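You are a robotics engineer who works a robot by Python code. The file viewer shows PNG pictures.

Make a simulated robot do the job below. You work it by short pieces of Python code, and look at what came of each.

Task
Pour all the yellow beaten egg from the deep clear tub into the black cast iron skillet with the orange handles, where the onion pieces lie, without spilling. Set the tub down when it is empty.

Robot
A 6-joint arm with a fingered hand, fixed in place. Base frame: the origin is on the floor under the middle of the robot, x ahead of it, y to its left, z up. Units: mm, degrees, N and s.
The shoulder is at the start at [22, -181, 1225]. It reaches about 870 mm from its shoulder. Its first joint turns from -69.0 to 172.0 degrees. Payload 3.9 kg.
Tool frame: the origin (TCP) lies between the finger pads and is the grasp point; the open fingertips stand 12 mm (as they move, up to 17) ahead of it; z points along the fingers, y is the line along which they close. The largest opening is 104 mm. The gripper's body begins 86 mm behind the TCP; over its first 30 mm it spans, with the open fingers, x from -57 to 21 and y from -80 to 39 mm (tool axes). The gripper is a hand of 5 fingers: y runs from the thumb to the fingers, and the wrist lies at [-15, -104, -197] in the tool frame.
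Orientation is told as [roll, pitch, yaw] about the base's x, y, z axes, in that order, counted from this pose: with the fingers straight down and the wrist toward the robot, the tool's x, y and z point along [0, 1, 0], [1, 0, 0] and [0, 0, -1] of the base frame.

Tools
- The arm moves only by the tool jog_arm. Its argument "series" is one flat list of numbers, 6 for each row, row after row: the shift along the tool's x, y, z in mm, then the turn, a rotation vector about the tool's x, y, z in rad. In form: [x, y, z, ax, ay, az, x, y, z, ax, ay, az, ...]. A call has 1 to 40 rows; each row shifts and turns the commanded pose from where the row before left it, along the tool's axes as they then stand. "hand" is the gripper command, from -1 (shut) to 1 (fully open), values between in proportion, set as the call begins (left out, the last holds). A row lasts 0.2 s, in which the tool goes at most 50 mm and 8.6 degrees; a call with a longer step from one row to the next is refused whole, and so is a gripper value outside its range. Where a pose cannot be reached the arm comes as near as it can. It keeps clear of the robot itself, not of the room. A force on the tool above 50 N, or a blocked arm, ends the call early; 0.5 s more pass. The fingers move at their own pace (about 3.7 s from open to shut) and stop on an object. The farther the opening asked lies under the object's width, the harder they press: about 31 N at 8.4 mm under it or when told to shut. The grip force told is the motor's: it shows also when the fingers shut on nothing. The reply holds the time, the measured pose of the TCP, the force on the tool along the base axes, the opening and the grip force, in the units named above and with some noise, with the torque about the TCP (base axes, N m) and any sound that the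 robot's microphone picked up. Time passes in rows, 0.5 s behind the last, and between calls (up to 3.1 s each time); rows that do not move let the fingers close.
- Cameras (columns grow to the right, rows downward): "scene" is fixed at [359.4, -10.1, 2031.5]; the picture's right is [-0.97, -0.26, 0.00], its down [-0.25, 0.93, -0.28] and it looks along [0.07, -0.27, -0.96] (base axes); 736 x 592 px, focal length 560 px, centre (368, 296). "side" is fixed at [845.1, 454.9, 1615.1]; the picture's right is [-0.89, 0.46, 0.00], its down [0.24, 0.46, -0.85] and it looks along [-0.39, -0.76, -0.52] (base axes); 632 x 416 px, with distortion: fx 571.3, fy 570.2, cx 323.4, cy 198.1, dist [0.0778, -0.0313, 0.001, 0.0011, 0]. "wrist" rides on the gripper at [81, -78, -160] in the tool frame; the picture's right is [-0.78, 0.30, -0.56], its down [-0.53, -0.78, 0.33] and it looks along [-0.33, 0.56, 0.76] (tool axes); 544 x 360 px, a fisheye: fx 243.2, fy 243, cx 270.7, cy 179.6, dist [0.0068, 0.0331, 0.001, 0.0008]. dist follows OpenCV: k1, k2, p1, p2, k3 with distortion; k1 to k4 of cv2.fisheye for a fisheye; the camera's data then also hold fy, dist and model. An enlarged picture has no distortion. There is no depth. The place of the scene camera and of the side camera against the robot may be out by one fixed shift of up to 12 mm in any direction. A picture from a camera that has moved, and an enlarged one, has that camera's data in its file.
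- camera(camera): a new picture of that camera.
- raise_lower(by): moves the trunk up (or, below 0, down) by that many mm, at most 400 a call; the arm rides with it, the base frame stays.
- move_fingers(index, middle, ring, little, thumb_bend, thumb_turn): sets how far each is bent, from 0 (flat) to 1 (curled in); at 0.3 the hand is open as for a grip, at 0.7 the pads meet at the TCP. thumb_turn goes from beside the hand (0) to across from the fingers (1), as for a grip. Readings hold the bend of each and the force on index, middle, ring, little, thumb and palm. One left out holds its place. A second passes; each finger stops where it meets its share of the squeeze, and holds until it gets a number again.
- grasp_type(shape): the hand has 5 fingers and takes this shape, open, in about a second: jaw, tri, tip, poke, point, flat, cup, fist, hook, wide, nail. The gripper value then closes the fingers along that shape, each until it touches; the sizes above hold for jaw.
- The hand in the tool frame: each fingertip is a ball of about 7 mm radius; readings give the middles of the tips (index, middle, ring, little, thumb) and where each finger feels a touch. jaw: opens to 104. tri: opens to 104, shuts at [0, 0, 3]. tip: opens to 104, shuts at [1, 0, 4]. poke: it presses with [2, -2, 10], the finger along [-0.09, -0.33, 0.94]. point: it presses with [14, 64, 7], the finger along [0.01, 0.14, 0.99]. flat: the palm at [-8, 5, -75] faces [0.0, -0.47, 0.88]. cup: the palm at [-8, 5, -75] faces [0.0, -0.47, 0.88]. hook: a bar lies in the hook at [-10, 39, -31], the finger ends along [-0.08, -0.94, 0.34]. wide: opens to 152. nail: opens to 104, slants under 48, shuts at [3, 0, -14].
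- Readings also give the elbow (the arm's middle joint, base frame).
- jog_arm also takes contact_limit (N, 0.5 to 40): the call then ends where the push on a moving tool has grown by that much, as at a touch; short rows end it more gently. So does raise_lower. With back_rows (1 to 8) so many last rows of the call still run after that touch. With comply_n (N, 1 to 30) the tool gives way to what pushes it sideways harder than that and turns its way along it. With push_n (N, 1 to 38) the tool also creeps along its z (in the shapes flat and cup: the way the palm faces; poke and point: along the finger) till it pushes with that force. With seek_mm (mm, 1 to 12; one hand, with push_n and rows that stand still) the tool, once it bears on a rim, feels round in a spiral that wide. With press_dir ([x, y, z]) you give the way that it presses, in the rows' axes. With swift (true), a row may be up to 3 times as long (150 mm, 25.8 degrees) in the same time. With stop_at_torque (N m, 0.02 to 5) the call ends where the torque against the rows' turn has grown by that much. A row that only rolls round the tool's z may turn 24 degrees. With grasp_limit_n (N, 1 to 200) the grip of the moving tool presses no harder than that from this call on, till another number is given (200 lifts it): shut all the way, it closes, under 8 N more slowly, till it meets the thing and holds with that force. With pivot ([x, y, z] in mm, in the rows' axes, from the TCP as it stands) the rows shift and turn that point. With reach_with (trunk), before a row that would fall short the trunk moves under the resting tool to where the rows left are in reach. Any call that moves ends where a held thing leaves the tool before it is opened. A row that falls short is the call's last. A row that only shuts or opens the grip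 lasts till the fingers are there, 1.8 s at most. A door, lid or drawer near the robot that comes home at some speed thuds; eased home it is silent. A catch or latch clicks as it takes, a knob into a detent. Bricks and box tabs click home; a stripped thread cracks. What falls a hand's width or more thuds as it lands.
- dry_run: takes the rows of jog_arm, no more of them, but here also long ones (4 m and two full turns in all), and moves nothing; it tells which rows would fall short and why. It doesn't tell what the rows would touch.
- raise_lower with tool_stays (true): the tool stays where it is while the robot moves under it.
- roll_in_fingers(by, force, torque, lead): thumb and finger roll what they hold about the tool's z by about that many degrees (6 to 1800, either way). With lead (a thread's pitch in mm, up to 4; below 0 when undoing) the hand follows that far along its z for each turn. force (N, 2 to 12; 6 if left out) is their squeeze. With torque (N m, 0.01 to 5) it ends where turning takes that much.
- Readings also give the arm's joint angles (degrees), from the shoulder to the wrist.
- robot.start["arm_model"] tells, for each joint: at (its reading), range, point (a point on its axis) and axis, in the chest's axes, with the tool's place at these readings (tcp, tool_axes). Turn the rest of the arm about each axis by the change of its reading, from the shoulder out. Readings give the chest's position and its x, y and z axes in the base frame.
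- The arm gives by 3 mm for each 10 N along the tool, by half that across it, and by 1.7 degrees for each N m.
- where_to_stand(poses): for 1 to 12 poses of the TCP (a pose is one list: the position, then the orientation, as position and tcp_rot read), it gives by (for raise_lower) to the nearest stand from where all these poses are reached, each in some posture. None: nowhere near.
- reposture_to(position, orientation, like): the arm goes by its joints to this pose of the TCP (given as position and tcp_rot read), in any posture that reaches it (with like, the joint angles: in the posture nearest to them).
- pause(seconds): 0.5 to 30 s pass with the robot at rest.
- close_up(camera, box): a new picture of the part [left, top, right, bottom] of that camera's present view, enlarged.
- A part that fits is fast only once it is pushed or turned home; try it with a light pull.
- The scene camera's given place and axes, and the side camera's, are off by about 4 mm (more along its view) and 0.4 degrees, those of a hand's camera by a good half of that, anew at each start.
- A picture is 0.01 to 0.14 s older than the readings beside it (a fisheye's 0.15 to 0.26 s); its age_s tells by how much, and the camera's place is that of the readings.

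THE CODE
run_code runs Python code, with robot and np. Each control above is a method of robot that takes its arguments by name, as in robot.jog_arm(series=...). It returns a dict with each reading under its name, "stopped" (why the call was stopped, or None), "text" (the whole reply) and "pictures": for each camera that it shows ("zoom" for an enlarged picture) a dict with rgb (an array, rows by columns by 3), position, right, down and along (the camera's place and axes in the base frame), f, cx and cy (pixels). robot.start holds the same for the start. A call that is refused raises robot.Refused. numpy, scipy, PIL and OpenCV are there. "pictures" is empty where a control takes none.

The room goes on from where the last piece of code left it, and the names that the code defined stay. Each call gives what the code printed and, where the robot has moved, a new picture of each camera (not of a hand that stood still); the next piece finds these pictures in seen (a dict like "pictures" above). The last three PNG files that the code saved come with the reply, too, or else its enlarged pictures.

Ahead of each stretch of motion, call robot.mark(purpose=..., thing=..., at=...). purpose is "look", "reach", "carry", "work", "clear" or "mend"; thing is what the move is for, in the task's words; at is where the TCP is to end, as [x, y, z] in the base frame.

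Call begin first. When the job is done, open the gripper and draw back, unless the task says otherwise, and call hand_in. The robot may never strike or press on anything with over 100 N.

Request:
begin()

```text
The code runs in /workdir/runs/start0.
clock: 0.0
position: [354.4, -496.6, 1290.8]
tcp_rot: [0.1, -0.1, 0.0]
contact_force: [-1.3, -0.1, -0.2]
moment: [0.0, 0.01, 0.0]
finger_gap: 103.6
grip_force: 0.0
shape: jaw
bend: [0.3, 0.3, 0.3, 0.3, 0.3, 0.97]
finger forces: [0.1, 0.1, 0.1, 0.0, 0.0, 0.0]
fingertips: [[6.7, 57.5, 2.8], [-10.5, 59.5, 3.5], [-27.6, 58.9, -0.5], [-43.0, 56.3, -19.9], [0.1, -59.4, 1.6]]
joint angles: [42.9, 102.0, 0.0, 107.0, 102.3, -89.8, 16.5]
elbow: [-2.3, -506.0, 1297.7]
trunk travel left (down, up): [-330.0, 127.0]
chest position: [-18.3, -4.8, 1225.9]
chest axes: [[0.999, 0.0002, -0.0442], [0.0, 1.0, 0.0042], [0.0442, -0.0042, 0.999]]
at 0 s; pictures: scene, wrist, side
```

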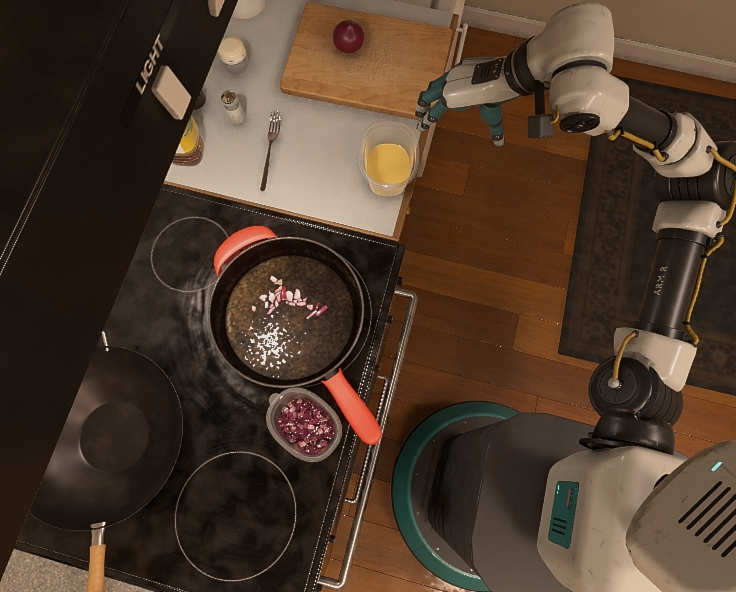

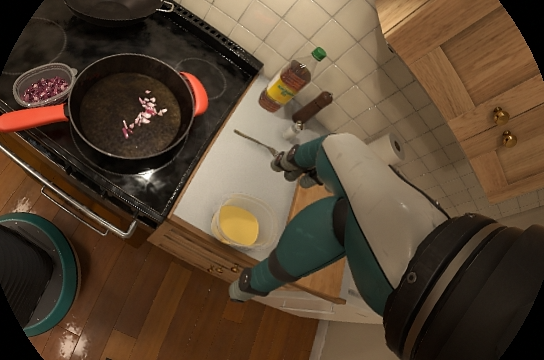

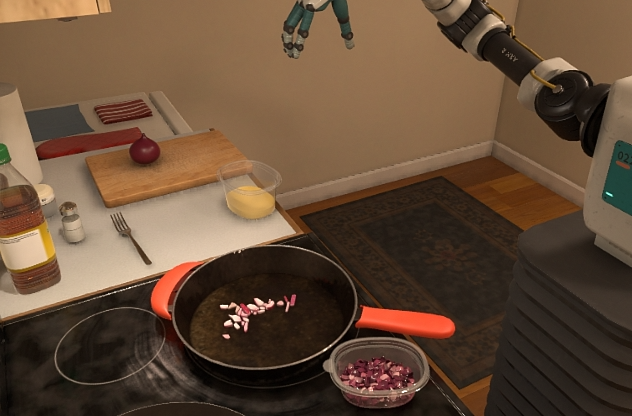

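```python
print(robot.start.keys())
print(robot.start['arm_model'])
for k,v in robot.start['pictures'].items():
    print(k,{a:b for a,b in v.items() if a!='rgb'})
a=robot.close_up(camera='scene',box=[330,100,450,210])
b=robot.close_up(camera='side',box=[195,140,305,240])
c=robot.close_up(camera='wrist',box=[190,175,300,270])
for r in (a,b,c):
    print(r['text'])
    print({k:(v if k!='rgb' else v.shape) for k,v in r['pictures']['zoom'].items()})
```

```text
dict_keys(['stopped', 'text', 'clock', 'position', 'tcp_rot', 'contact_force', 'moment', 'finger_gap', 'grip_force', 'shape', 'bend', 'finger forces', 'fingertips', 'joint angles', 'elbow', 'trunk travel left (down, up)', 'chest position', 'chest axes', 'pictures', 'arm_model'])
{'at': [42.93, 101.99, 0.0, 106.97, 102.31, -89.81, 16.48], 'range': [[-66.0, 170.0], [-23.0, 147.0], [0.0, 0.0], [2.0, 144.0], [-164.0, 164.0], [-115.0, 115.0], [-172.0, 172.0]], 'point': [[40.0, -106.4, 1.5], [40.0, -176.1, 1.8], [25.9, -273.2, 17.3], [15.0, -499.6, 73.9], [89.2, -499.5, 143.0], [255.5, -499.3, 279.5], [290.6, -499.7, 237.0]], 'axis': [[-0.0002, -1.0, 0.0042], [-0.7322, -0.0027, -0.6811], [0.0, 0.0, 0.0], [-0.6662, 0.2109, 0.7153], [0.7416, 0.2879, 0.6059], [0.2184, -0.9576, 0.1877], [0.6366, -0.006, -0.7711]], 'slides': [False, False, False, False, False, False, False], 'tcp': [368.6, -485.8, 86.9], 'tool_axes': [[0.0004, 1.0, -0.0074], [0.999, -0.0001, 0.0444], [0.0444, -0.0074, -0.999]]}
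scene {'position': array([ 359.4,  -10.1, 2031.5]), 'right': array([-0.9659, -0.2588,  0.    ]), 'down': array([-0.2486,  0.9278, -0.2783]), 'along': array([ 0.072 , -0.2688, -0.9605]), 'f': 559.7, 'cx': 368.0, 'cy': 296.0, 'age_s': 0.022}
wrist {'position': array([ 275.9, -417.9, 1451.4]), 'right': array([ 0.2942, -0.7766,  0.5572]), 'down': array([-0.7776, -0.5334, -0.3329]), 'along': array([ 0.5557, -0.3353, -0.7607]), 'f': 243.2, 'cx': 270.7, 'cy': 179.6, 'fy': 243.0, 'dist': array([0.0068, 0.0331, 0.001 , 0.0008]), 'model': 'fisheye', 'age_s': 0.175}
side {'position': array([ 845.1,  454.9, 1615.1]), 'right': array([-0.8892,  0.4576,  0.    ]), 'down': array([ 0.2381,  0.4627, -0.8539]), 'along': array([-0.3908, -0.7593, -0.5204]), 'f': 571.3, 'cx': 323.4, 'cy': 198.1, 'fy': 570.2, 'dist': array([ 0.0778, -0.0313,  0.001 ,  0.0011,  0.    ]), 'model': 'radial', 'age_s': 0.044}
5.38 times; it has an f, cx and cy of its own
{'position': array([ 359.4,  -10.1, 2031.5]), 'right': array([-0.9659, -0.2588,  0.    ]), 'down': array([-0.2486,  0.9278, -0.2783]), 'along': array([ 0.072 , -0.2688, -0.9605]), 'f': 3012.4, 'cx': 249.6, 'cy': 1054.8, 'age_s': 0.022, 'rgb': (592, 736, 3)}
4.14 times; it has an f, cx and cy of its own
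{'position': array([ 845.1,  454.9, 1615.1]), 'right': array([-0.8892,  0.4576,  0.    ]), 'down': array([ 0.2381,  0.4627, -0.8539]), 'along': array([-0.3908, -0.7593, -0.5204]), 'f': 2367.2, 'cx': 619.2, 'cy': 241.1, 'age_s': 0.044, 'rgb': (415, 632, 3)}
4.59 times; it has an f, cx and cy of its own
{'position': array([ 275.9, -417.9, 1451.4]), 'right': array([ 0.2942, -0.7766,  0.5572]), 'down': array([-0.7776, -0.5334, -0.3329]), 'along': array([ 0.5557, -0.3353, -0.7607]), 'f': 1115.7, 'cx': 402.2, 'cy': 57.1, 'age_s': 0.175, 'rgb': (544, 544, 3)}
at 0 s; pictures: 002_zoom.png, 003_zoom.png, 004_zoom.png
```

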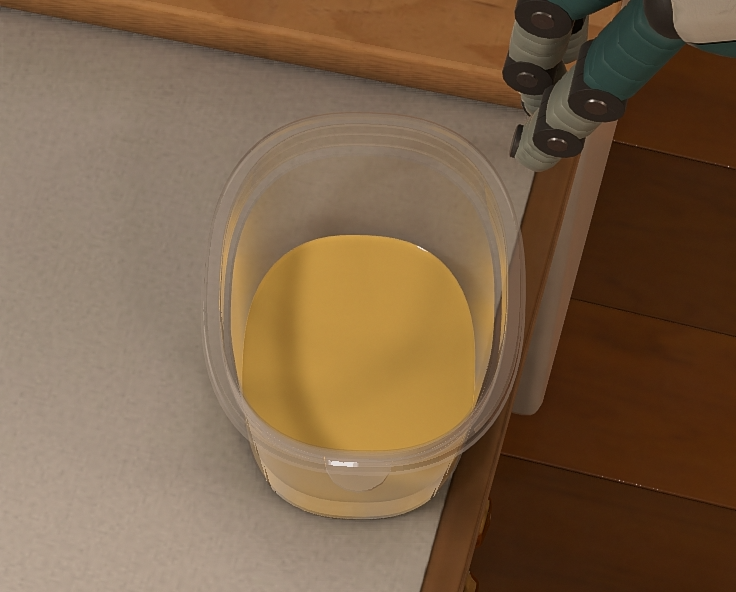

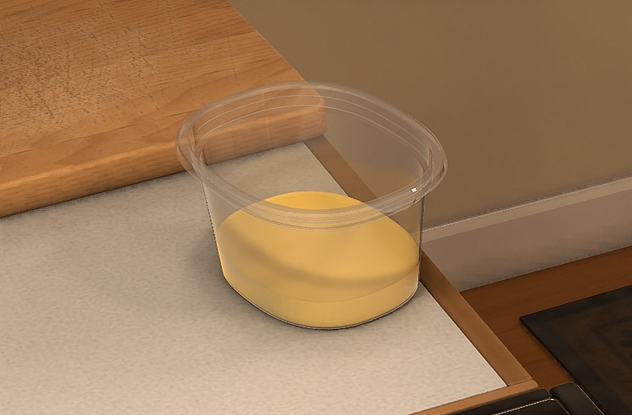

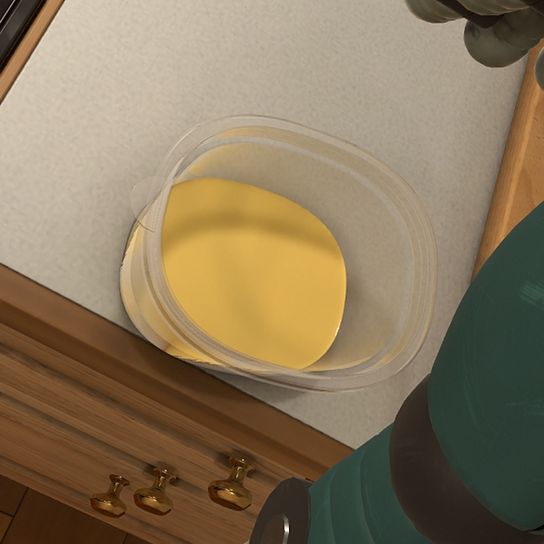

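```python
import cv2
from PIL import Image, ImageDraw
from scipy.optimize import least_squares
from scipy.spatial.transform import Rotation as Rot
ZA,ZB,ZC=[r['pictures']['zoom'] for r in (a,b,c)]
S0=robot.start['pictures']
def proj(cam,P):
    P=np.atleast_2d(np.array(P,float))-cam['position']
    X=np.stack([P@cam['right'],P@cam['down'],P@cam['along']],1)
    fx=cam['f'];fy=cam.get('fy',fx)
    m=cam.get('model')
    if m=='fisheye':
        r=np.hypot(X[:,0],X[:,1]);th=np.arctan2(r,X[:,2]);k=cam['dist']
        td=th*(1+k[0]*th**2+k[1]*th**4+k[2]*th**6+k[3]*th**8)
        x=X[:,0]/r*td;y=X[:,1]/r*td
    else:
        x=X[:,0]/X[:,2];y=X[:,1]/X[:,2]
        if m=='radial':
            k1,k2,p1,p2,k3=cam['dist'];r2=x*x+y*y;s=1+k1*r2+k2*r2**2+k3*r2**3
            x,y=x*s+2*p1*x*y+p2*(r2+2*x*x),y*s+p1*(r2+2*y*y)+2*p2*x*y
    return np.stack([cam['cx']+fx*x,cam['cy']+fy*y],1)
def ray(cam,uv):
    fx=cam['f'];fy=cam.get('fy',fx)
    K=np.array([[fx,0,cam['cx']],[0,fy,cam['cy']],[0,0,1.]])
    p=np.array(uv,float).reshape(1,1,2);m=cam.get('model')
    if m=='fisheye': x,y=cv2.fisheye.undistortPoints(p,K,np.array(cam['dist'],float))[0,0]
    elif m=='radial': x,y=cv2.undistortPoints(p,K,np.array(cam['dist'],float))[0,0]
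    else: x,y=(uv[0]-cam['cx'])/fx,(uv[1]-cam['cy'])/fy
    d=x*cam['right']+y*cam['down']+cam['along']
    return np.array(cam['position'],float),d/np.linalg.norm(d)
def onz(cam,uv,z):
    o,d=ray(cam,uv);return o+d*(z-o[2])/d[2]
def tri(*obs):
    A=np.zeros((3,3));B=np.zeros(3);rs=[ray(*o) for o in obs]
    for o,d in rs:
        M=np.eye(3)-np.outer(d,d);A+=M;B+=M@o
    p=np.linalg.solve(A,B)
    return p.round(1),[round(float(np.linalg.norm(np.cross(p-o,d))),1) for o,d in rs]
def sup(cx,cy,z,a_,b_,yaw,n,N=720):
    t=np.linspace(0,2*np.pi,N,endpoint=False)
    r=(np.abs(np.cos(t)/a_)**n+np.abs(np.sin(t)/b_)**n)**(-1/n)
    x=r*np.cos(t+yaw);y=r*np.sin(t+yaw)
    return np.stack([cx+x,cy+y,np.full(N,z)],1)
rimA=[(360,112),(300,119),(255,145),(225,188),(209,240),(202,310),(207,370),(225,415),(420,119),(470,145),(503,190),(520,245),(525,310),(519,370),(500,418),(470,450),(420,472)]
rimB=[(176,142),(184,121),(210,104),(250,89),(300,82),(350,88),(395,108),(430,133),(447,160),(441,182),(420,200),(385,217),(330,229),(280,226),(235,208),(200,184),(182,163)]
rimC=[(250,115),(205,122),(175,148),(152,190),(141,240),(146,290),(172,335),(220,366),(280,386),(340,392),(385,380),(415,345),(433,295),(438,250),(428,205),(398,170),(350,141),(300,123)]
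def res(p,obs):
    P=sup(*p[:7],N=2000);out=[]
    for cam,pts in obs:
        q=proj(cam,P)
        sc=np.linalg.norm(P.mean(0)-cam['position'])/cam['f']
        for u in pts: 
            d=np.linalg.norm(q-u,axis=1);i=d.argmin()
            t=q[(i+1)%len(q)]-q[i-1];t/=np.linalg.norm(t)
            e=np.array(u)-q[i]
            out.append((t[0]*e[1]-t[1]*e[0])*sc)
    return np.array(out)
print(tri((ZA,(363,297)),(ZB,(312,153)),(ZC,(290,253))))
p0=[*tri((ZA,(363,297)),(ZB,(312,153)),(ZC,(290,253)))[0],55,70,0.2,2.6]
for obs in ([(ZA,rimA),(ZB,rimB),(ZC,rimC)],[(ZA,rimA),(ZB,rimB)],[(ZA,rimA),(ZC,rimC)],[(ZB,rimB),(ZC,rimC)]):
    f=least_squares(res,p0,args=(obs,),x_scale=[1,1,1,1,1,.02,.1],diff_step=1e-4)
    print(f.x.round(2),np.degrees(f.x[5]),np.std(f.fun))
d=robot.close_up(camera='scene',box=[190,210,410,470])
e=robot.close_up(camera='side',box=[140,225,470,415])
g=robot.close_up(camera='wrist',box=[0,30,220,200])
ZD,ZE,ZG=[r['pictures']['zoom'] for r in (d,e,g)]
```

```text
(array([ 479.3, -605.3,  993.4]), [5.7, 5.0, 3.7])
[ 4.7980e+02 -6.0734e+02  9.9452e+02  6.2630e+01  7.8710e+01  2.6000e-01
  2.5300e+00] 14.711131742681557 3.7679333713890335
[ 4.7719e+02 -6.1473e+02  9.8815e+02  6.2790e+01  7.9180e+01  2.4000e-01
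  2.6300e+00] 13.760846909644568 3.0020898465667165
[ 4.7206e+02 -5.9567e+02  1.0183e+03  5.9990e+01  7.4750e+01  2.7000e-01
  2.5600e+00] 15.228106258140762 1.638707585716022
[ 4.8397e+02 -6.0636e+02  9.9481e+02  6.3060e+01  7.8910e+01  2.6000e-01
  2.4500e+00] 15.01749350142808 1.5590375281743825
at 0 s; pictures: 005_zoom.png, 006_zoom.png, 007_zoom.png
```

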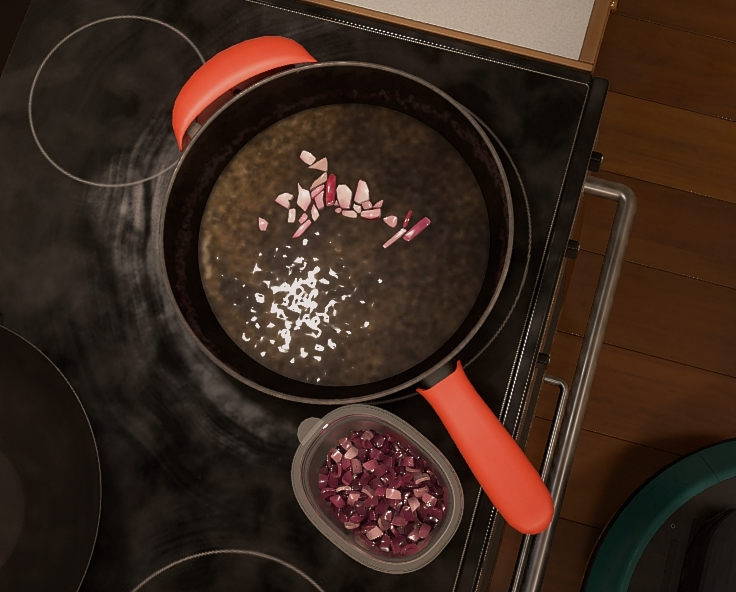

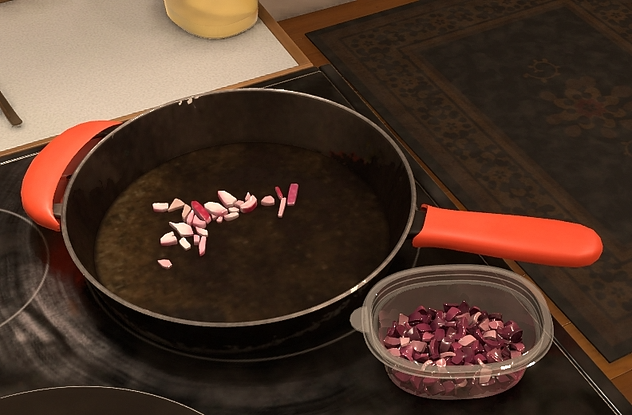

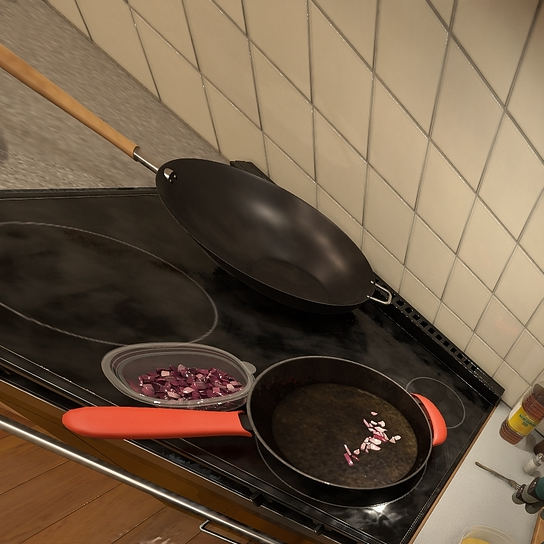

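```python
h1=robot.close_up(camera='scene',box=[405,60,525,160])['pictures']['zoom']
h2=robot.close_up(camera='side',box=[265,0,375,70])['pictures']['zoom']
h3=robot.close_up(camera='wrist',box=[215,120,375,315])['pictures']['zoom']
R0=np.array([[0,1,0],[1,0,0],[0,0,-1.]]).T
def Rof(rpy): return Rot.from_euler('xyz',rpy,degrees=True).as_matrix()@R0
def rpy(R): return Rot.from_matrix(R@R0.T).as_euler('xyz',degrees=True)
st=robot.start
tips=np.array(st['fingertips'])@Rof(st['tcp_rot']).T+st['position']
print(tips)
def draw(cam,name,pts=(),lines=(),scale=1):
    im=Image.fromarray(cam['rgb'].astype(np.uint8))
    if scale!=1: im=im.resize((int(im.width*scale),int(im.height*scale)),Image.LANCZOS)
    dr=ImageDraw.Draw(im)
    if len(pts):
        for u,v in proj(cam,pts)*scale: dr.ellipse([u-2,v-2,u+2,v+2],fill=(255,0,0))
    for L in lines:
        dr.line([tuple(x) for x in proj(cam,L)*scale],fill=(0,255,0),width=1)
    im.save(name)
for i,h in enumerate((h1,h2,h3)):
    draw(h,f'h{i}.png',tips);print(proj(h,tips).round(0), h['f'])
```

```text
[[ 411.90477893 -489.89512329 1288.11205859]
 [ 413.90605    -507.09387536 1287.38553178]
 [ 413.2991217  -524.20083063 1291.35462733]
 [ 410.66531325 -539.63466654 1310.72315236]
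 [ 295.00288269 -496.49720763 1289.0965069 ]]
[[ 81. 414.]
 [ 89. 357.]
 [108. 292.]
 [140. 198.]
 [536. 494.]] 3313.6
[[189. 330.]
 [161. 319.]
 [140. 292.]
 [126. 220.]
 [496. 273.]] 3296.1
[[211. 122.]
 [245. 143.]
 [283. 164.]
 [346. 174.]
 [112. 453.]] 586.8
at 0 s; pictures: h0.png, h1.png, h2.png
```

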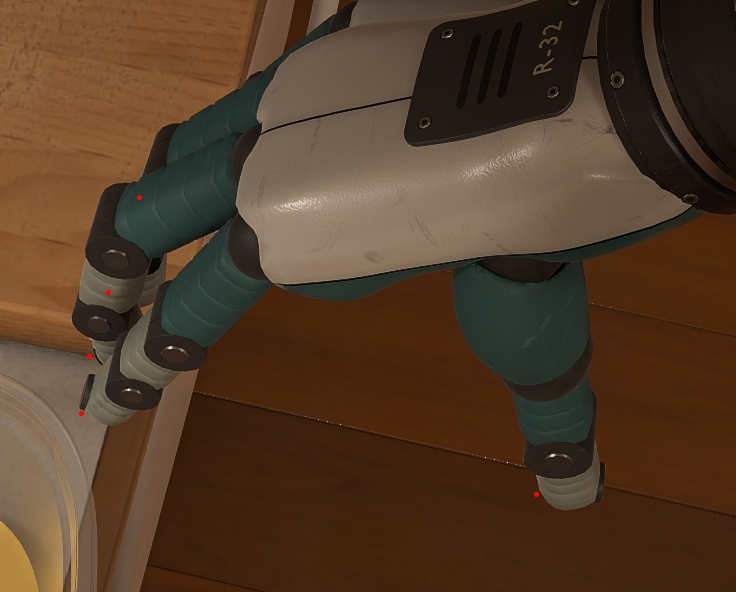

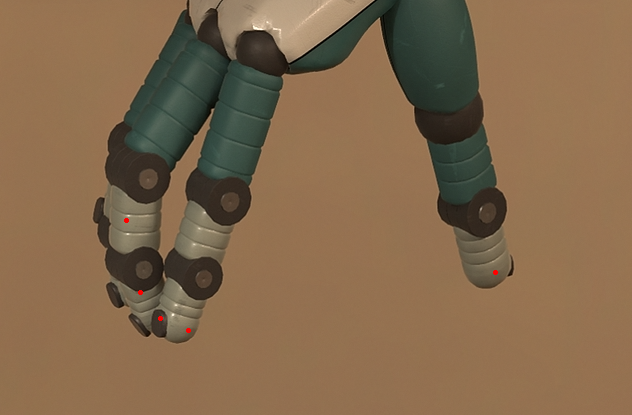

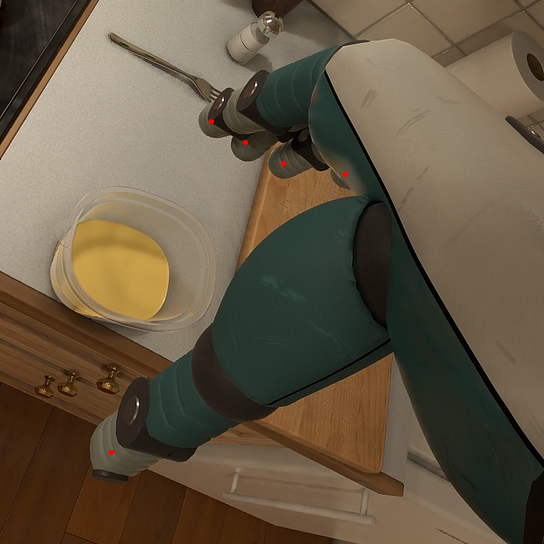

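```python
k1=robot.close_up(camera='scene',box=[200,70,420,340])['pictures']['zoom']
k2=robot.close_up(camera='side',box=[40,170,330,350])['pictures']['zoom']
k3=robot.close_up(camera='wrist',box=[110,70,310,250])['pictures']['zoom']
for i,h in enumerate((k1,k2,k3)):
    draw(h,f'k{i}.png',scale=2)
```

```text
at 0 s; pictures: k0.png, k1.png, k2.png
```

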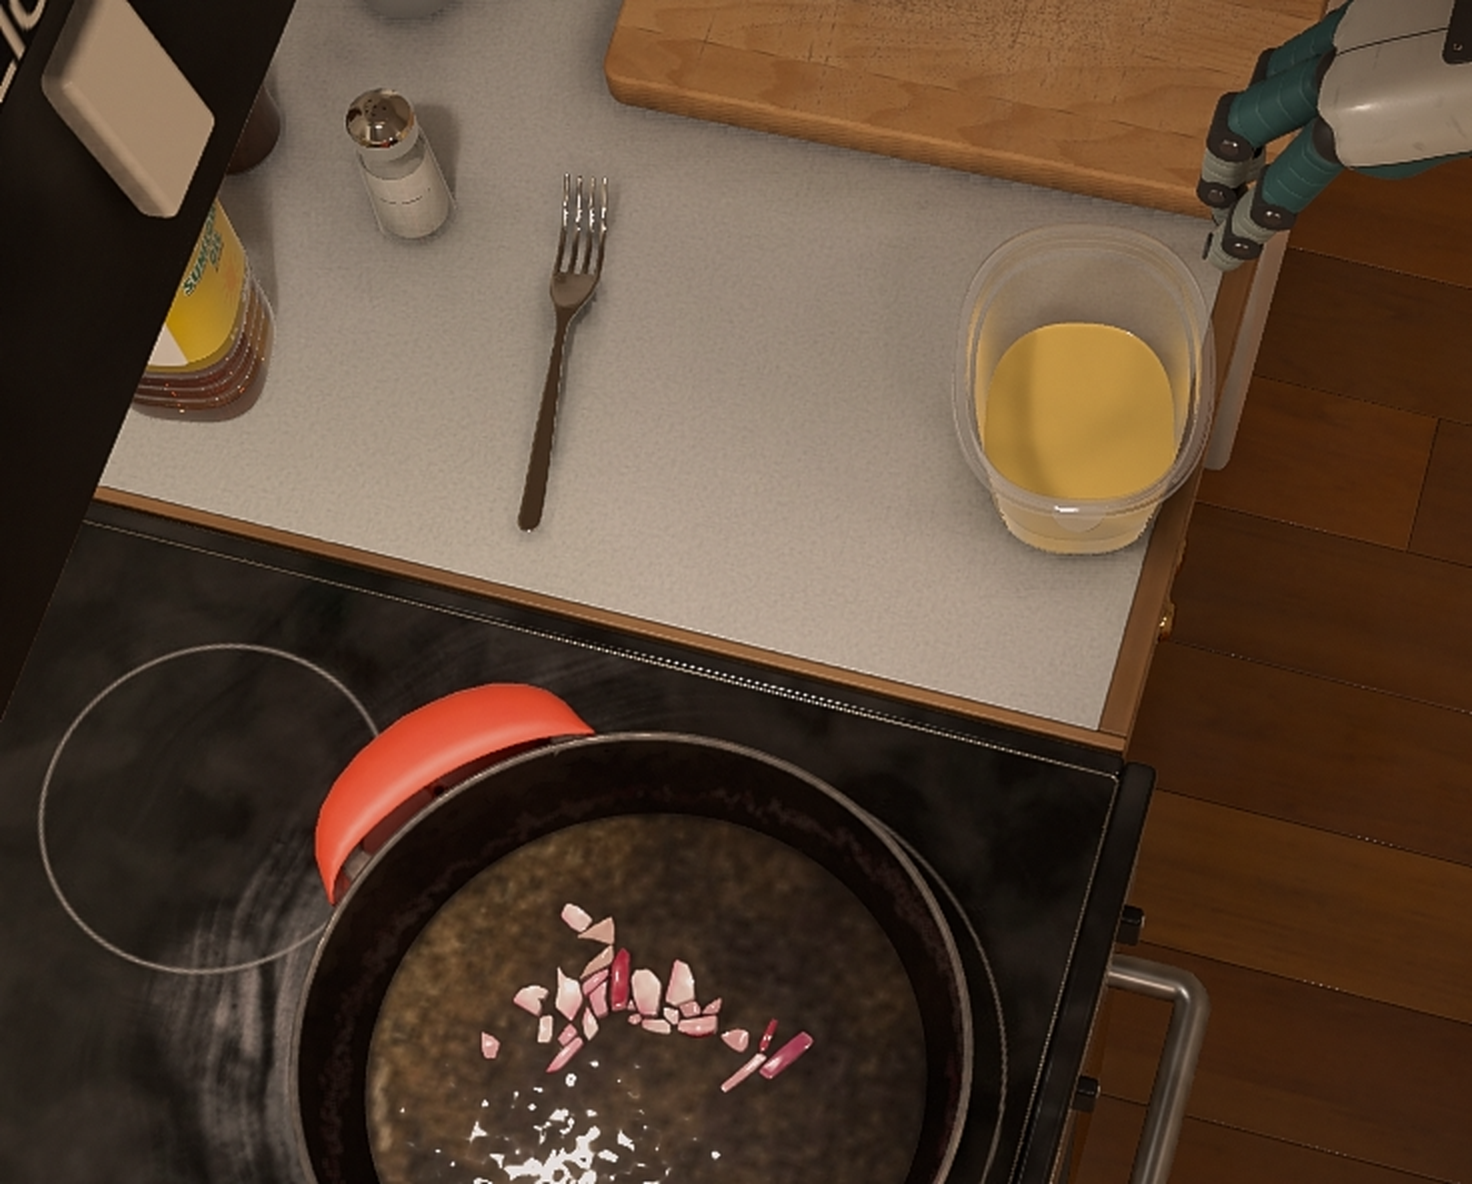

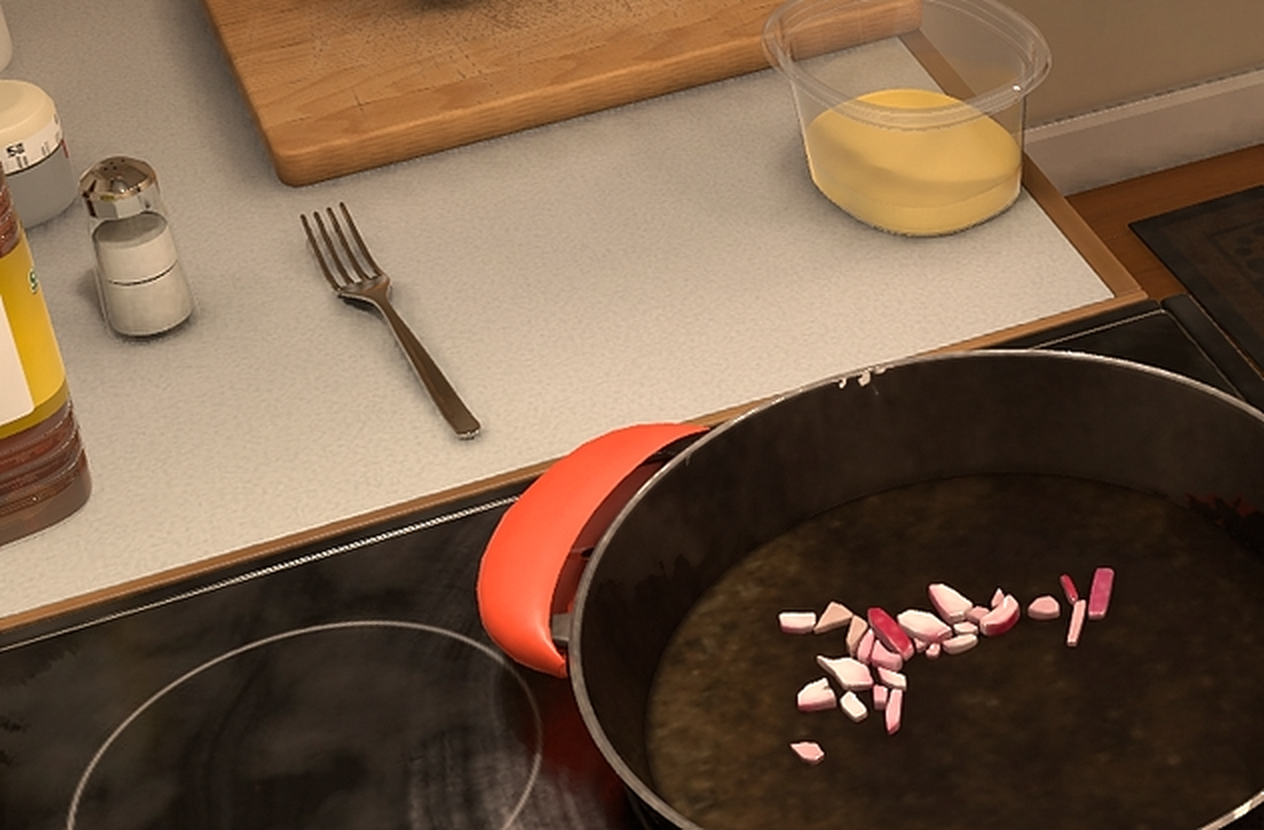

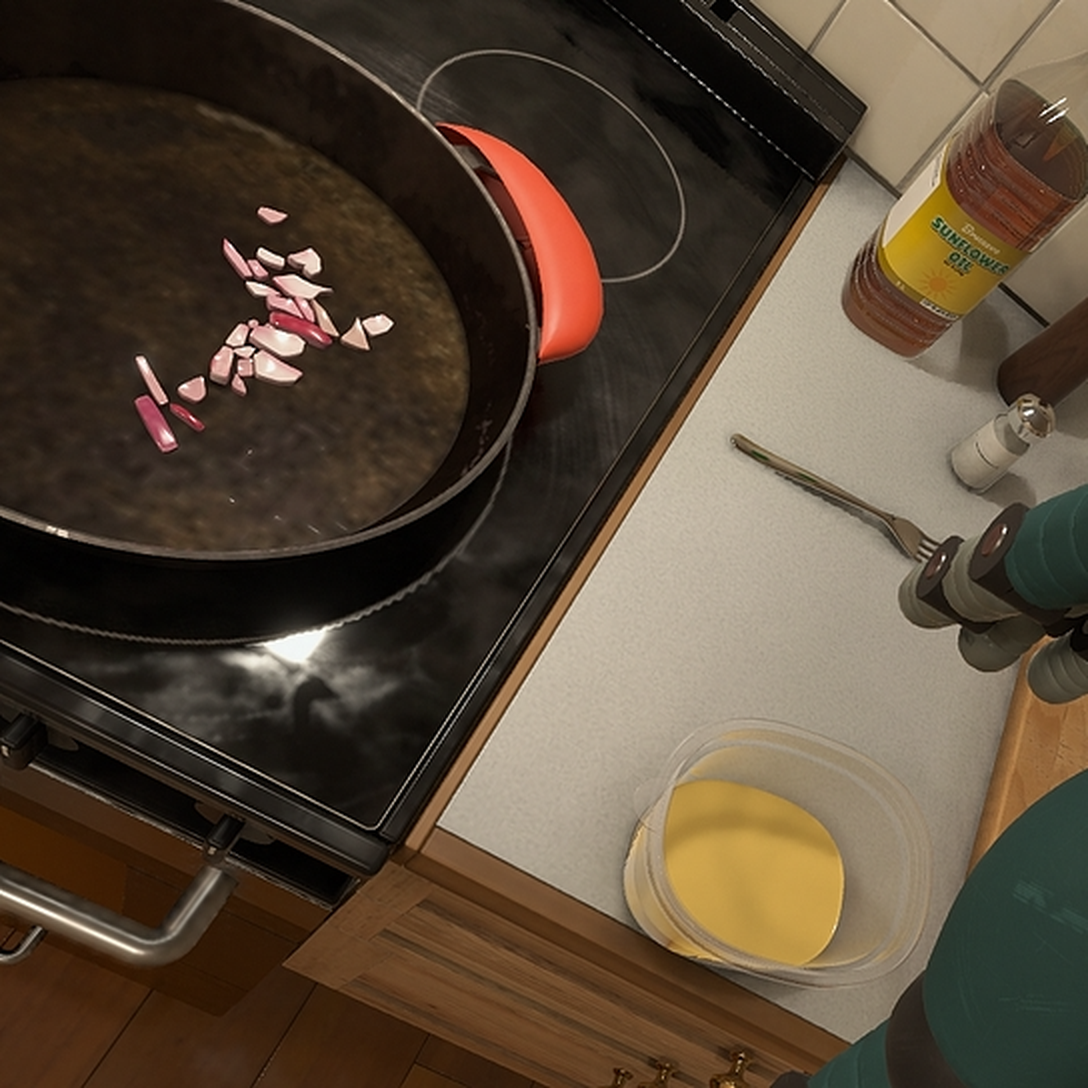

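```python
H=lambda u,v:(u/2,v/2)
LM={'corner':[(0,k1,H(1098,731)),(1,k2,H(1114,296)),(2,k3,H(437,825))],
 'fork':[(0,k1,H(528,528)),(1,k2,H(470,434)),(2,k3,H(733,439))],
 'on1':[(0,k1,H(490,1046)),(1,k2,H(808,750)),(2,k3,H(272,214))],
 'on2':[(0,k1,H(577,917)),(1,k2,H(797,620)),(2,k3,H(377,324))],
 'on3':[(0,k1,H(736,1039)),(1,k2,H(1044,605)),(2,k3,H(192,388))],
 'on4':[(0,k1,H(787,1055)),(1,k2,H(1101,591)),(2,k3,H(156,423))],
 'salt':[(0,k1,H(377,108)),(1,k2,H(117,166)),(2,k3,H(1038,411))],
 'stove':[(0,k1,H(1117,776)),(1,k2,H(1163,310)),(2,k3,H(372,829))],
 'tine':[(0,k1,H(605,177)),(1,k2,H(342,203))],
 'tine2':[(0,k1,H(567,174)),(1,k2,H(302,215))],
}
FT=[(0,h1,(108,400),tips[0]),(0,h1,(569,482),tips[4]),(1,h2,(180,326),tips[0]),(1,h2,(489,268),tips[4]),(2,h3,(215,122),tips[0]),(2,h3,(114,453),tips[4]),(2,h3,(247,145),tips[1]),(2,h3,(284,163),tips[2])]
def corr(cam,p):
    c=dict(cam);R=Rot.from_rotvec(np.radians(p[3:6])).as_matrix()
    c['position']=cam['position']+p[:3]
    for k in('right','down','along'):c[k]=R@cam[k]
    return c
names=list(LM)
x0=np.concatenate([np.zeros(18)]+[tri(*[(o[1],o[2]) for o in LM[n]])[0] for n in names])
def ba(x):
    r=[]
    C=x[:18].reshape(3,6)
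    for i in range(3):
        r+=list(C[i,:3]/(7 if i<2 else 2.0))+list(C[i,3:]/(0.35 if i<2 else 0.2))
    for j,n in enumerate(names):
        P=x[18+3*j:21+3*j]
        for i,cam,uv in LM[n]:
            r+=list((proj(corr(cam,C[i]),P)[0]-uv)*np.linalg.norm(P-cam['position'])/cam['f']/0.7)
    for i,cam,uv,P in FT:
        r+=list((proj(corr(cam,C[i]),P)[0]-uv)*np.linalg.norm(P-cam['position'])/cam['f']/1.0)
    return np.array(r)
f=least_squares(ba,x0);CC=f.x[:18].reshape(3,6)
np.set_printoptions(suppress=True,precision=2,linewidth=150)
print(CC,np.std(f.fun))
for j,n in enumerate(names):print(n,f.x[18+3*j:21+3*j])
A,B,C_=corr(ZA,CC[0]),corr(ZB,CC[1]),corr(ZC,CC[2])
f=least_squares(res,p0,args=([(A,rimA),(B,rimB),(C_,rimC)],),x_scale=[1,1,1,1,1,.02,.1],diff_step=1e-4)
print(f.x,np.degrees(f.x[5]),np.std(f.fun));RIM=f.x
eggA=[(360,235),(310,241),(275,263),(252,300),(243,360),(410,243),(448,268),(468,305),(475,360)]
eggB=[(305,191),(270,197),(340,196),(380,212),(405,230),(232,215),(219,232),(330,302),(380,290)]
eggC=[(205,178),(250,186),(290,201),(325,225),(344,260),(345,300),(335,340),(315,365),(180,183)]
f=least_squares(res,[*RIM[:2],940,45,60,.26,2.6],args=([(A,eggA),(B,eggB),(C_,eggC)],),x_scale=[1,1,1,1,1,.02,.1],diff_step=1e-4)
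print('egg',f.x,np.degrees(f.x[5]),np.std(f.fun));EGG=f.x
D,E,G=corr(ZD,CC[0]),corr(ZE,CC[1]),corr(ZG,CC[2])
panD=[(340,61),(160,232),(514,230),(337,403),(465,108),(215,356),(460,355),(213,112)]
panE=[(255,88),(61,215),(416,195),(225,326),(130,122),(360,112),(105,291),(350,292)]
panG=[(315,356),(247,405),(433,437),(360,492),(280,463),(395,384)]
f=least_squares(lambda p:res([p[0],p[1],p[2],p[3],p[3],0,2],[(D,panD),(E,panE),(G,panG)]),[570,-250,980,150],diff_step=1e-4)
print('pan',f.x,np.std(f.fun));PAN=f.x
for i,c in enumerate((A,B,C_)): draw(c,f't{i}.png',lines=[sup(*RIM),sup(*EGG)],scale=2)
```

```text
[[ 2.38 -3.46 -7.97  0.2  -0.3   0.06]
 [-1.05 -4.07 -0.69  0.24  0.21 -0.09]
 [-1.29  1.76  1.37 -0.1   0.03  0.06]] 0.5132886877510714
corner [ 434.77 -460.05  916.93]
fork [ 734.53 -490.31  918.89]
on1 [ 667.18 -231.5   926.49]
on2 [ 647.32 -301.14  926.69]
on3 [ 557.19 -263.27  928.04]
on4 [ 532.83 -262.65  926.25]
salt [ 845.56 -647.42 1002.05]
stove [ 419.5  -437.53  918.55]
tine [ 751.38 -680.33  935.96]
tine2 [ 770.73 -676.89  936.46]
[ 481.85 -603.88  994.3    62.32   78.28    0.25    2.49] 14.10962195056509 1.3871867101314013
egg [ 481.67 -604.78  935.34   46.95   59.86    0.23    2.49] 13.078199881356795 0.9466836480622919
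pan [ 591.29 -238.8   971.55  151.8 ] 1.646774608287662
at 0 s; pictures: t0.png, t1.png, t2.png
```

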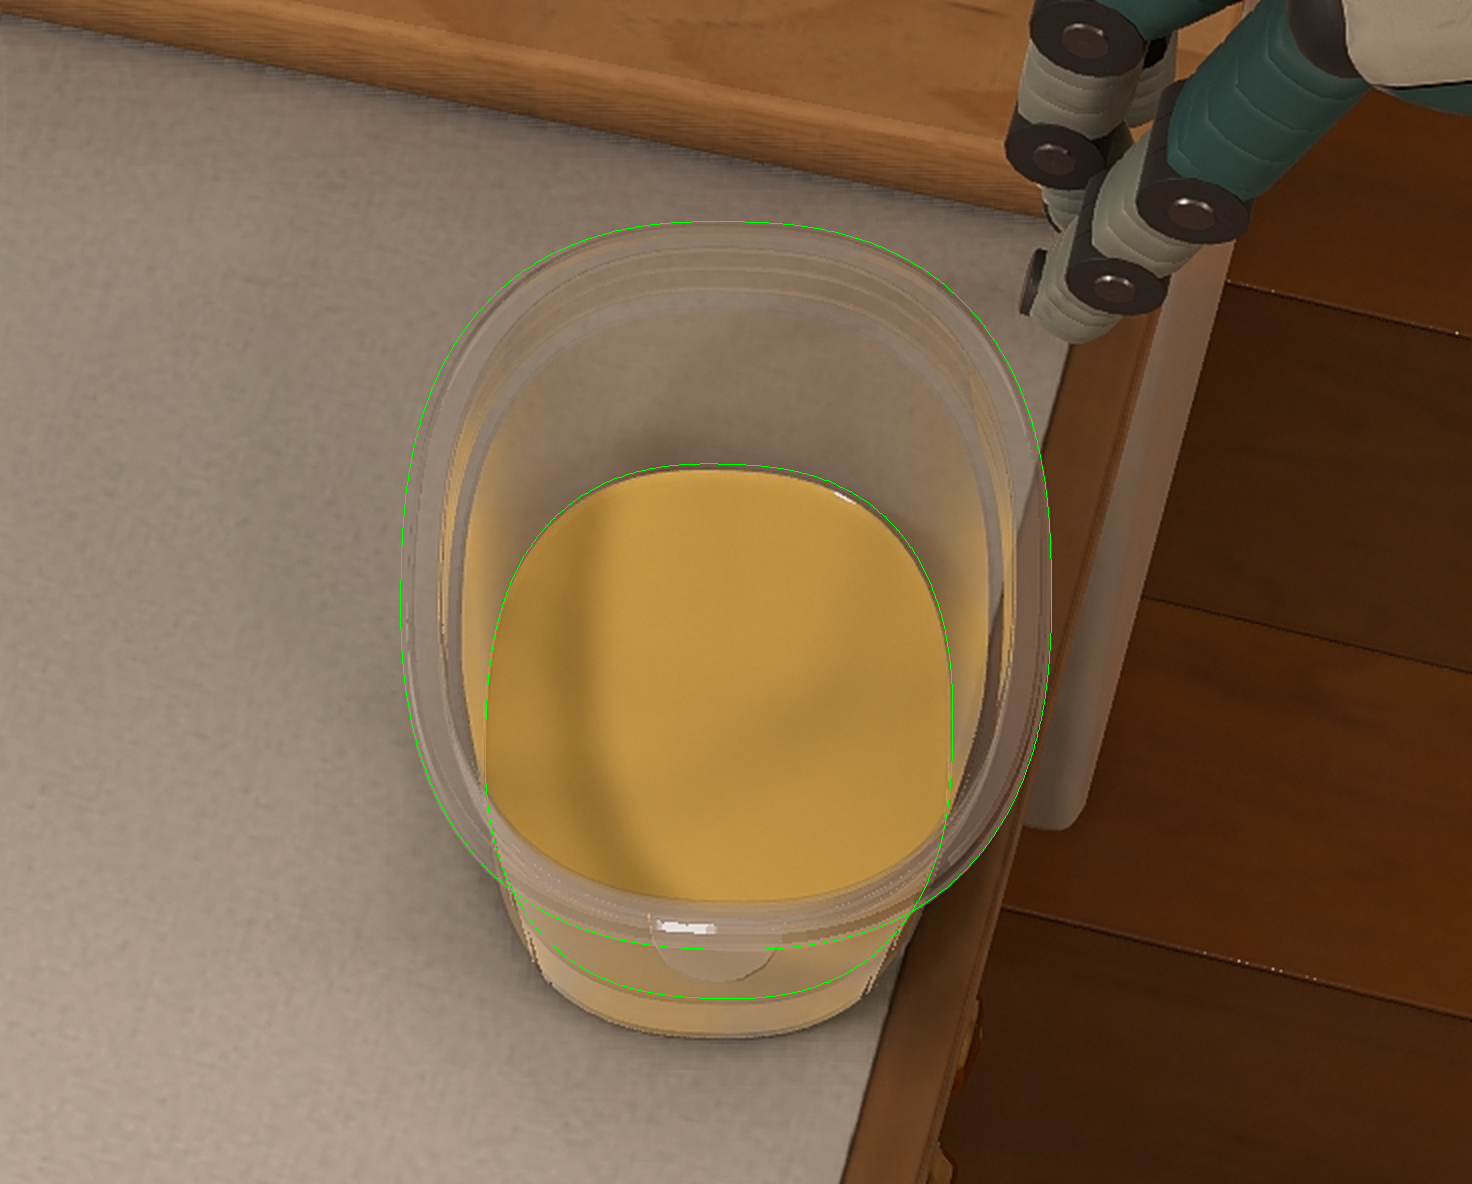

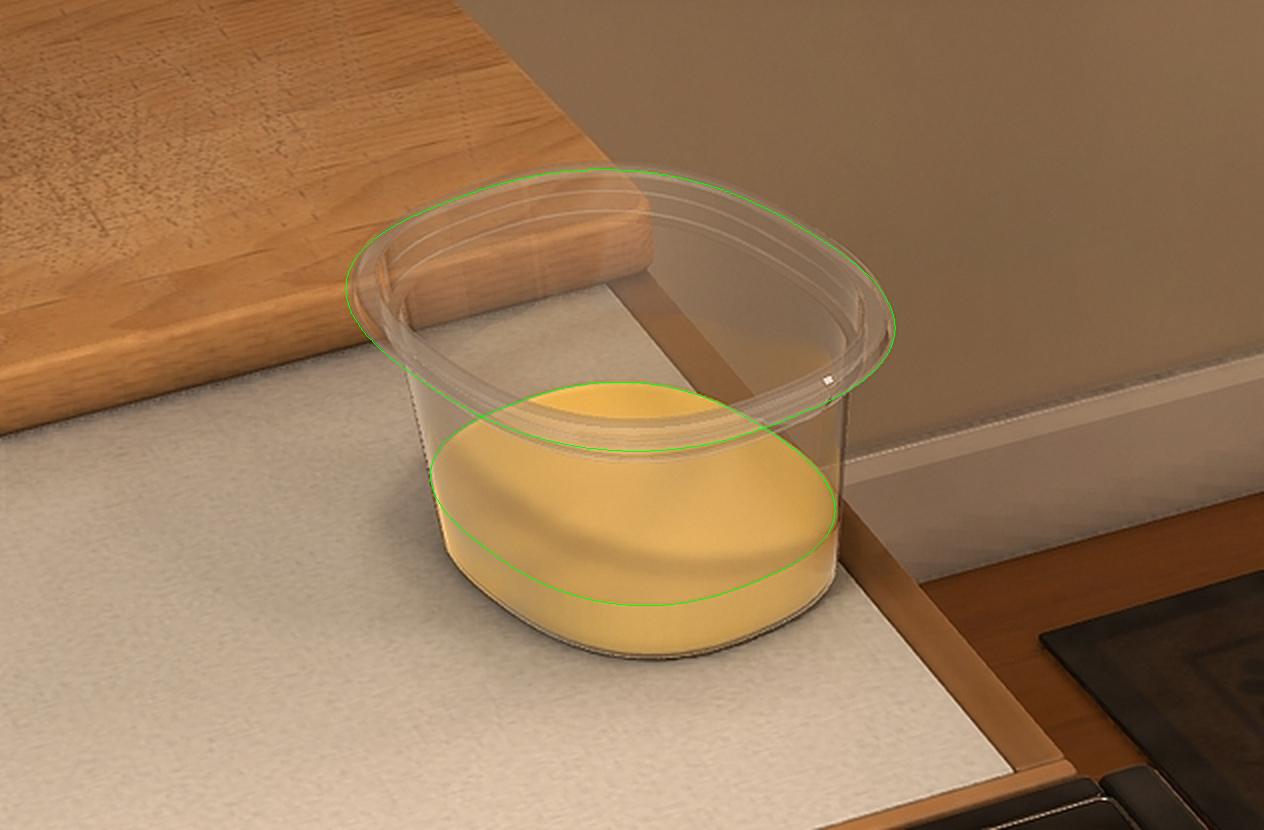

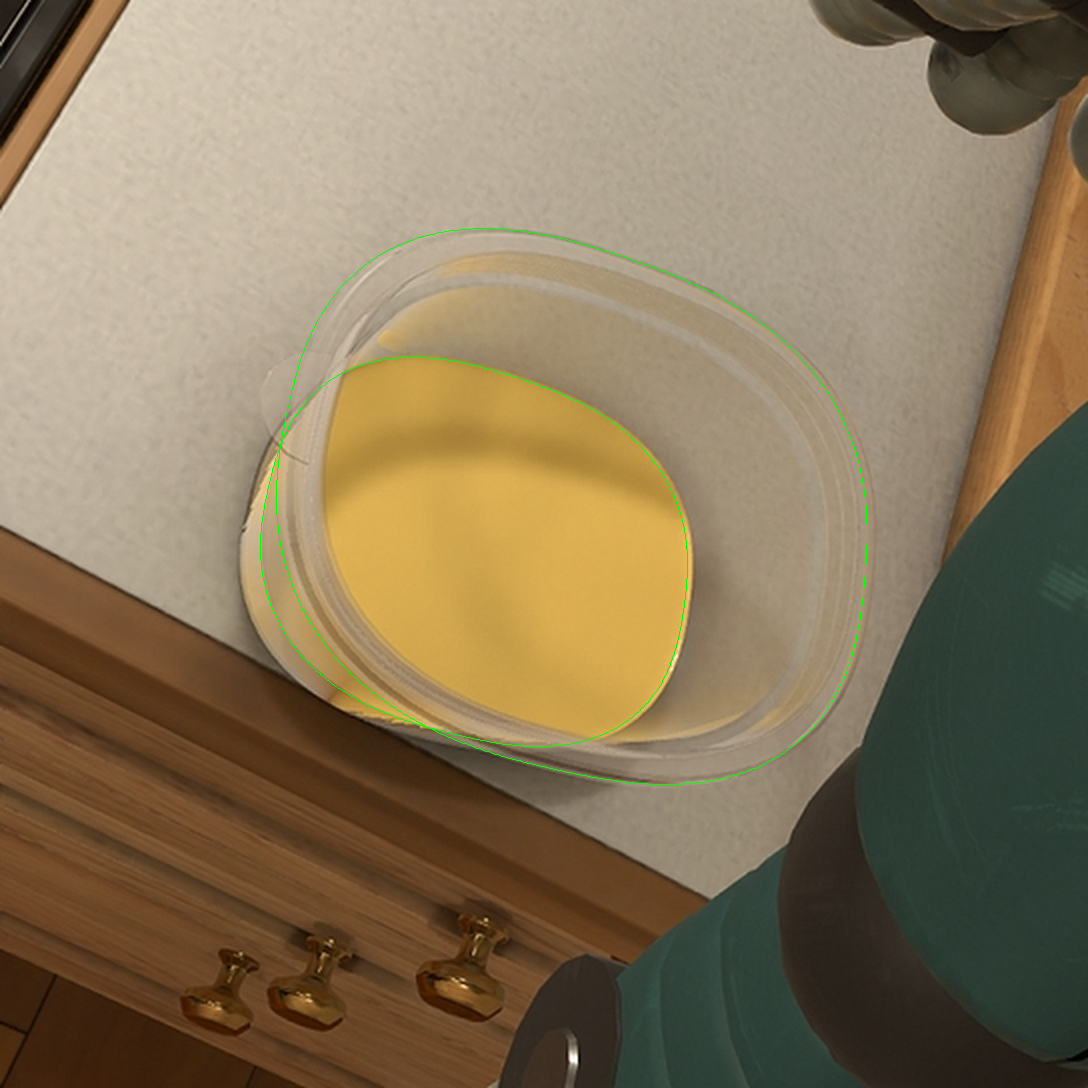

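```python
H1,H2,H3=corr(h1,CC[0]),corr(h2,CC[1]),corr(h3,CC[2])
Rs=Rof(st['tcp_rot']);Ps=np.array(st['position'])
def tl(*o):
    p,e=tri(*o);return ((p-Ps)@Rs).round(1),e
print('iPIP pin',tl((H1,(175,354)),(H2,(231,202)),(H3,(255,90))))
print('iDIP pin',tl((H1,(132,391)),(H2,(203,279)),(H3,(220,101))))
print('iMCP',tl((H1,(268,245)),(H2,(261,55))))
print('mPIP pin',tl((H1,(115,257)),(H2,(148,179))))
print('mDIP pin',tl((H1,(99,324)),(H2,(143,269))))
print('tIP pin',tl((H1,(559,461)),(H2,(486,212)),(H3,(135,414))))
print('tMCP',tl((H1,(549,362)),(H2,(449,115)),(H3,(240,368))))
print('tCMC',tl((H1,(515,245)),(H2,(425,-5)),(H3,(385,265))))
K1,K2,K3=corr(k1,CC[0]),corr(k2,CC[1]),corr(k3,CC[2])
SC,SD,SW=corr(S0['scene'],CC[0]),corr(S0['side'],CC[1]),corr(S0['wrist'],CC[2])
print('board bottom',onz(K1,H(620,103),917),onz(K1,H(1200,217),917),onz(K2,H(293,186),917),onz(K2,H(918,30),917))
print('board top corner',tri((K1,H(612,72)),(K2,H(283,152))))
print('board far',onz(SC,(308,3),940),onz(SC,(452,28),940),onz(SD,(86,158),940),onz(SD,(216,129),940))
print('counter edge',onz(K1,H(1124,748),917),onz(K1,H(1245,290),917))
print('onion',tri((SC,(348,36)),(SD,(144,151))))
print('handle end',tri((D,(535,520)),(E,(590,245)),(G,(72,420))))
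print('onion tub',tri((D,(378,489)),(E,(458,318)),(G,(176,374))))
m1=robot.close_up(camera='scene',box=[400,0,660,190])['pictures']['zoom']
m2=robot.close_up(camera='side',box=[0,0,300,220])['pictures']['zoom']
m3=robot.close_up(camera='side',box=[212,152,288,226])['pictures']['zoom']
draw(m1,'m1.png',scale=1.5);draw(m2,'m2.png',scale=1.5);draw(m3,'m3.png',scale=2)
```

```text
iPIP pin (array([ 16. ,  43.6, -37.5]), [0.9, 0.7, 1.1])
iDIP pin (array([ 14.3,  52.6, -14. ]), [1.3, 0.8, 1.0])
iMCP (array([  9. ,  27.9, -77.9]), [1.6, 1.6])
mPIP pin (array([ -3.7,  62.8, -41.3]), [0.3, 0.3])
mDIP pin (array([ -4.4,  64.6, -12.7]), [0.6, 0.6])
tIP pin (array([  8.8, -53.1, -19.9]), [0.6, 0.5, 0.1])
tMCP (array([  4.2, -41.7, -51.5]), [1.9, 1.1, 0.8])
tCMC (array([  8.2, -26.9, -92.7]), [1.1, 2.0, 1.3])
board bottom [ 764.07 -736.62  917.  ] [ 454.2  -747.94  917.  ] [ 767.93 -739.59  917.  ] [ 422.48 -750.11  917.  ]
board top corner (array([ 768. , -742. ,  935.6]), [1.1, 1.1])
board far [ 774.41 -974.69  940.  ] [ 428.56 -991.74  940.  ] [ 778.49 -967.85  940.  ] [ 433.19 -992.7   940.  ]
counter edge [ 420.15 -453.58  917.  ] [ 421.89 -712.37  917.  ]
onion (array([ 649.9, -885.5,  968. ]), [0.3, 0.3])
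handle end (array([365.2, -44.8, 976.1]), [1.8, 0.4, 1.8])
onion tub (array([493. , -35.3, 963.8]), [3.4, 3.1, 6.5])
at 0 s; pictures: m1.png, m2.png, m3.png
```

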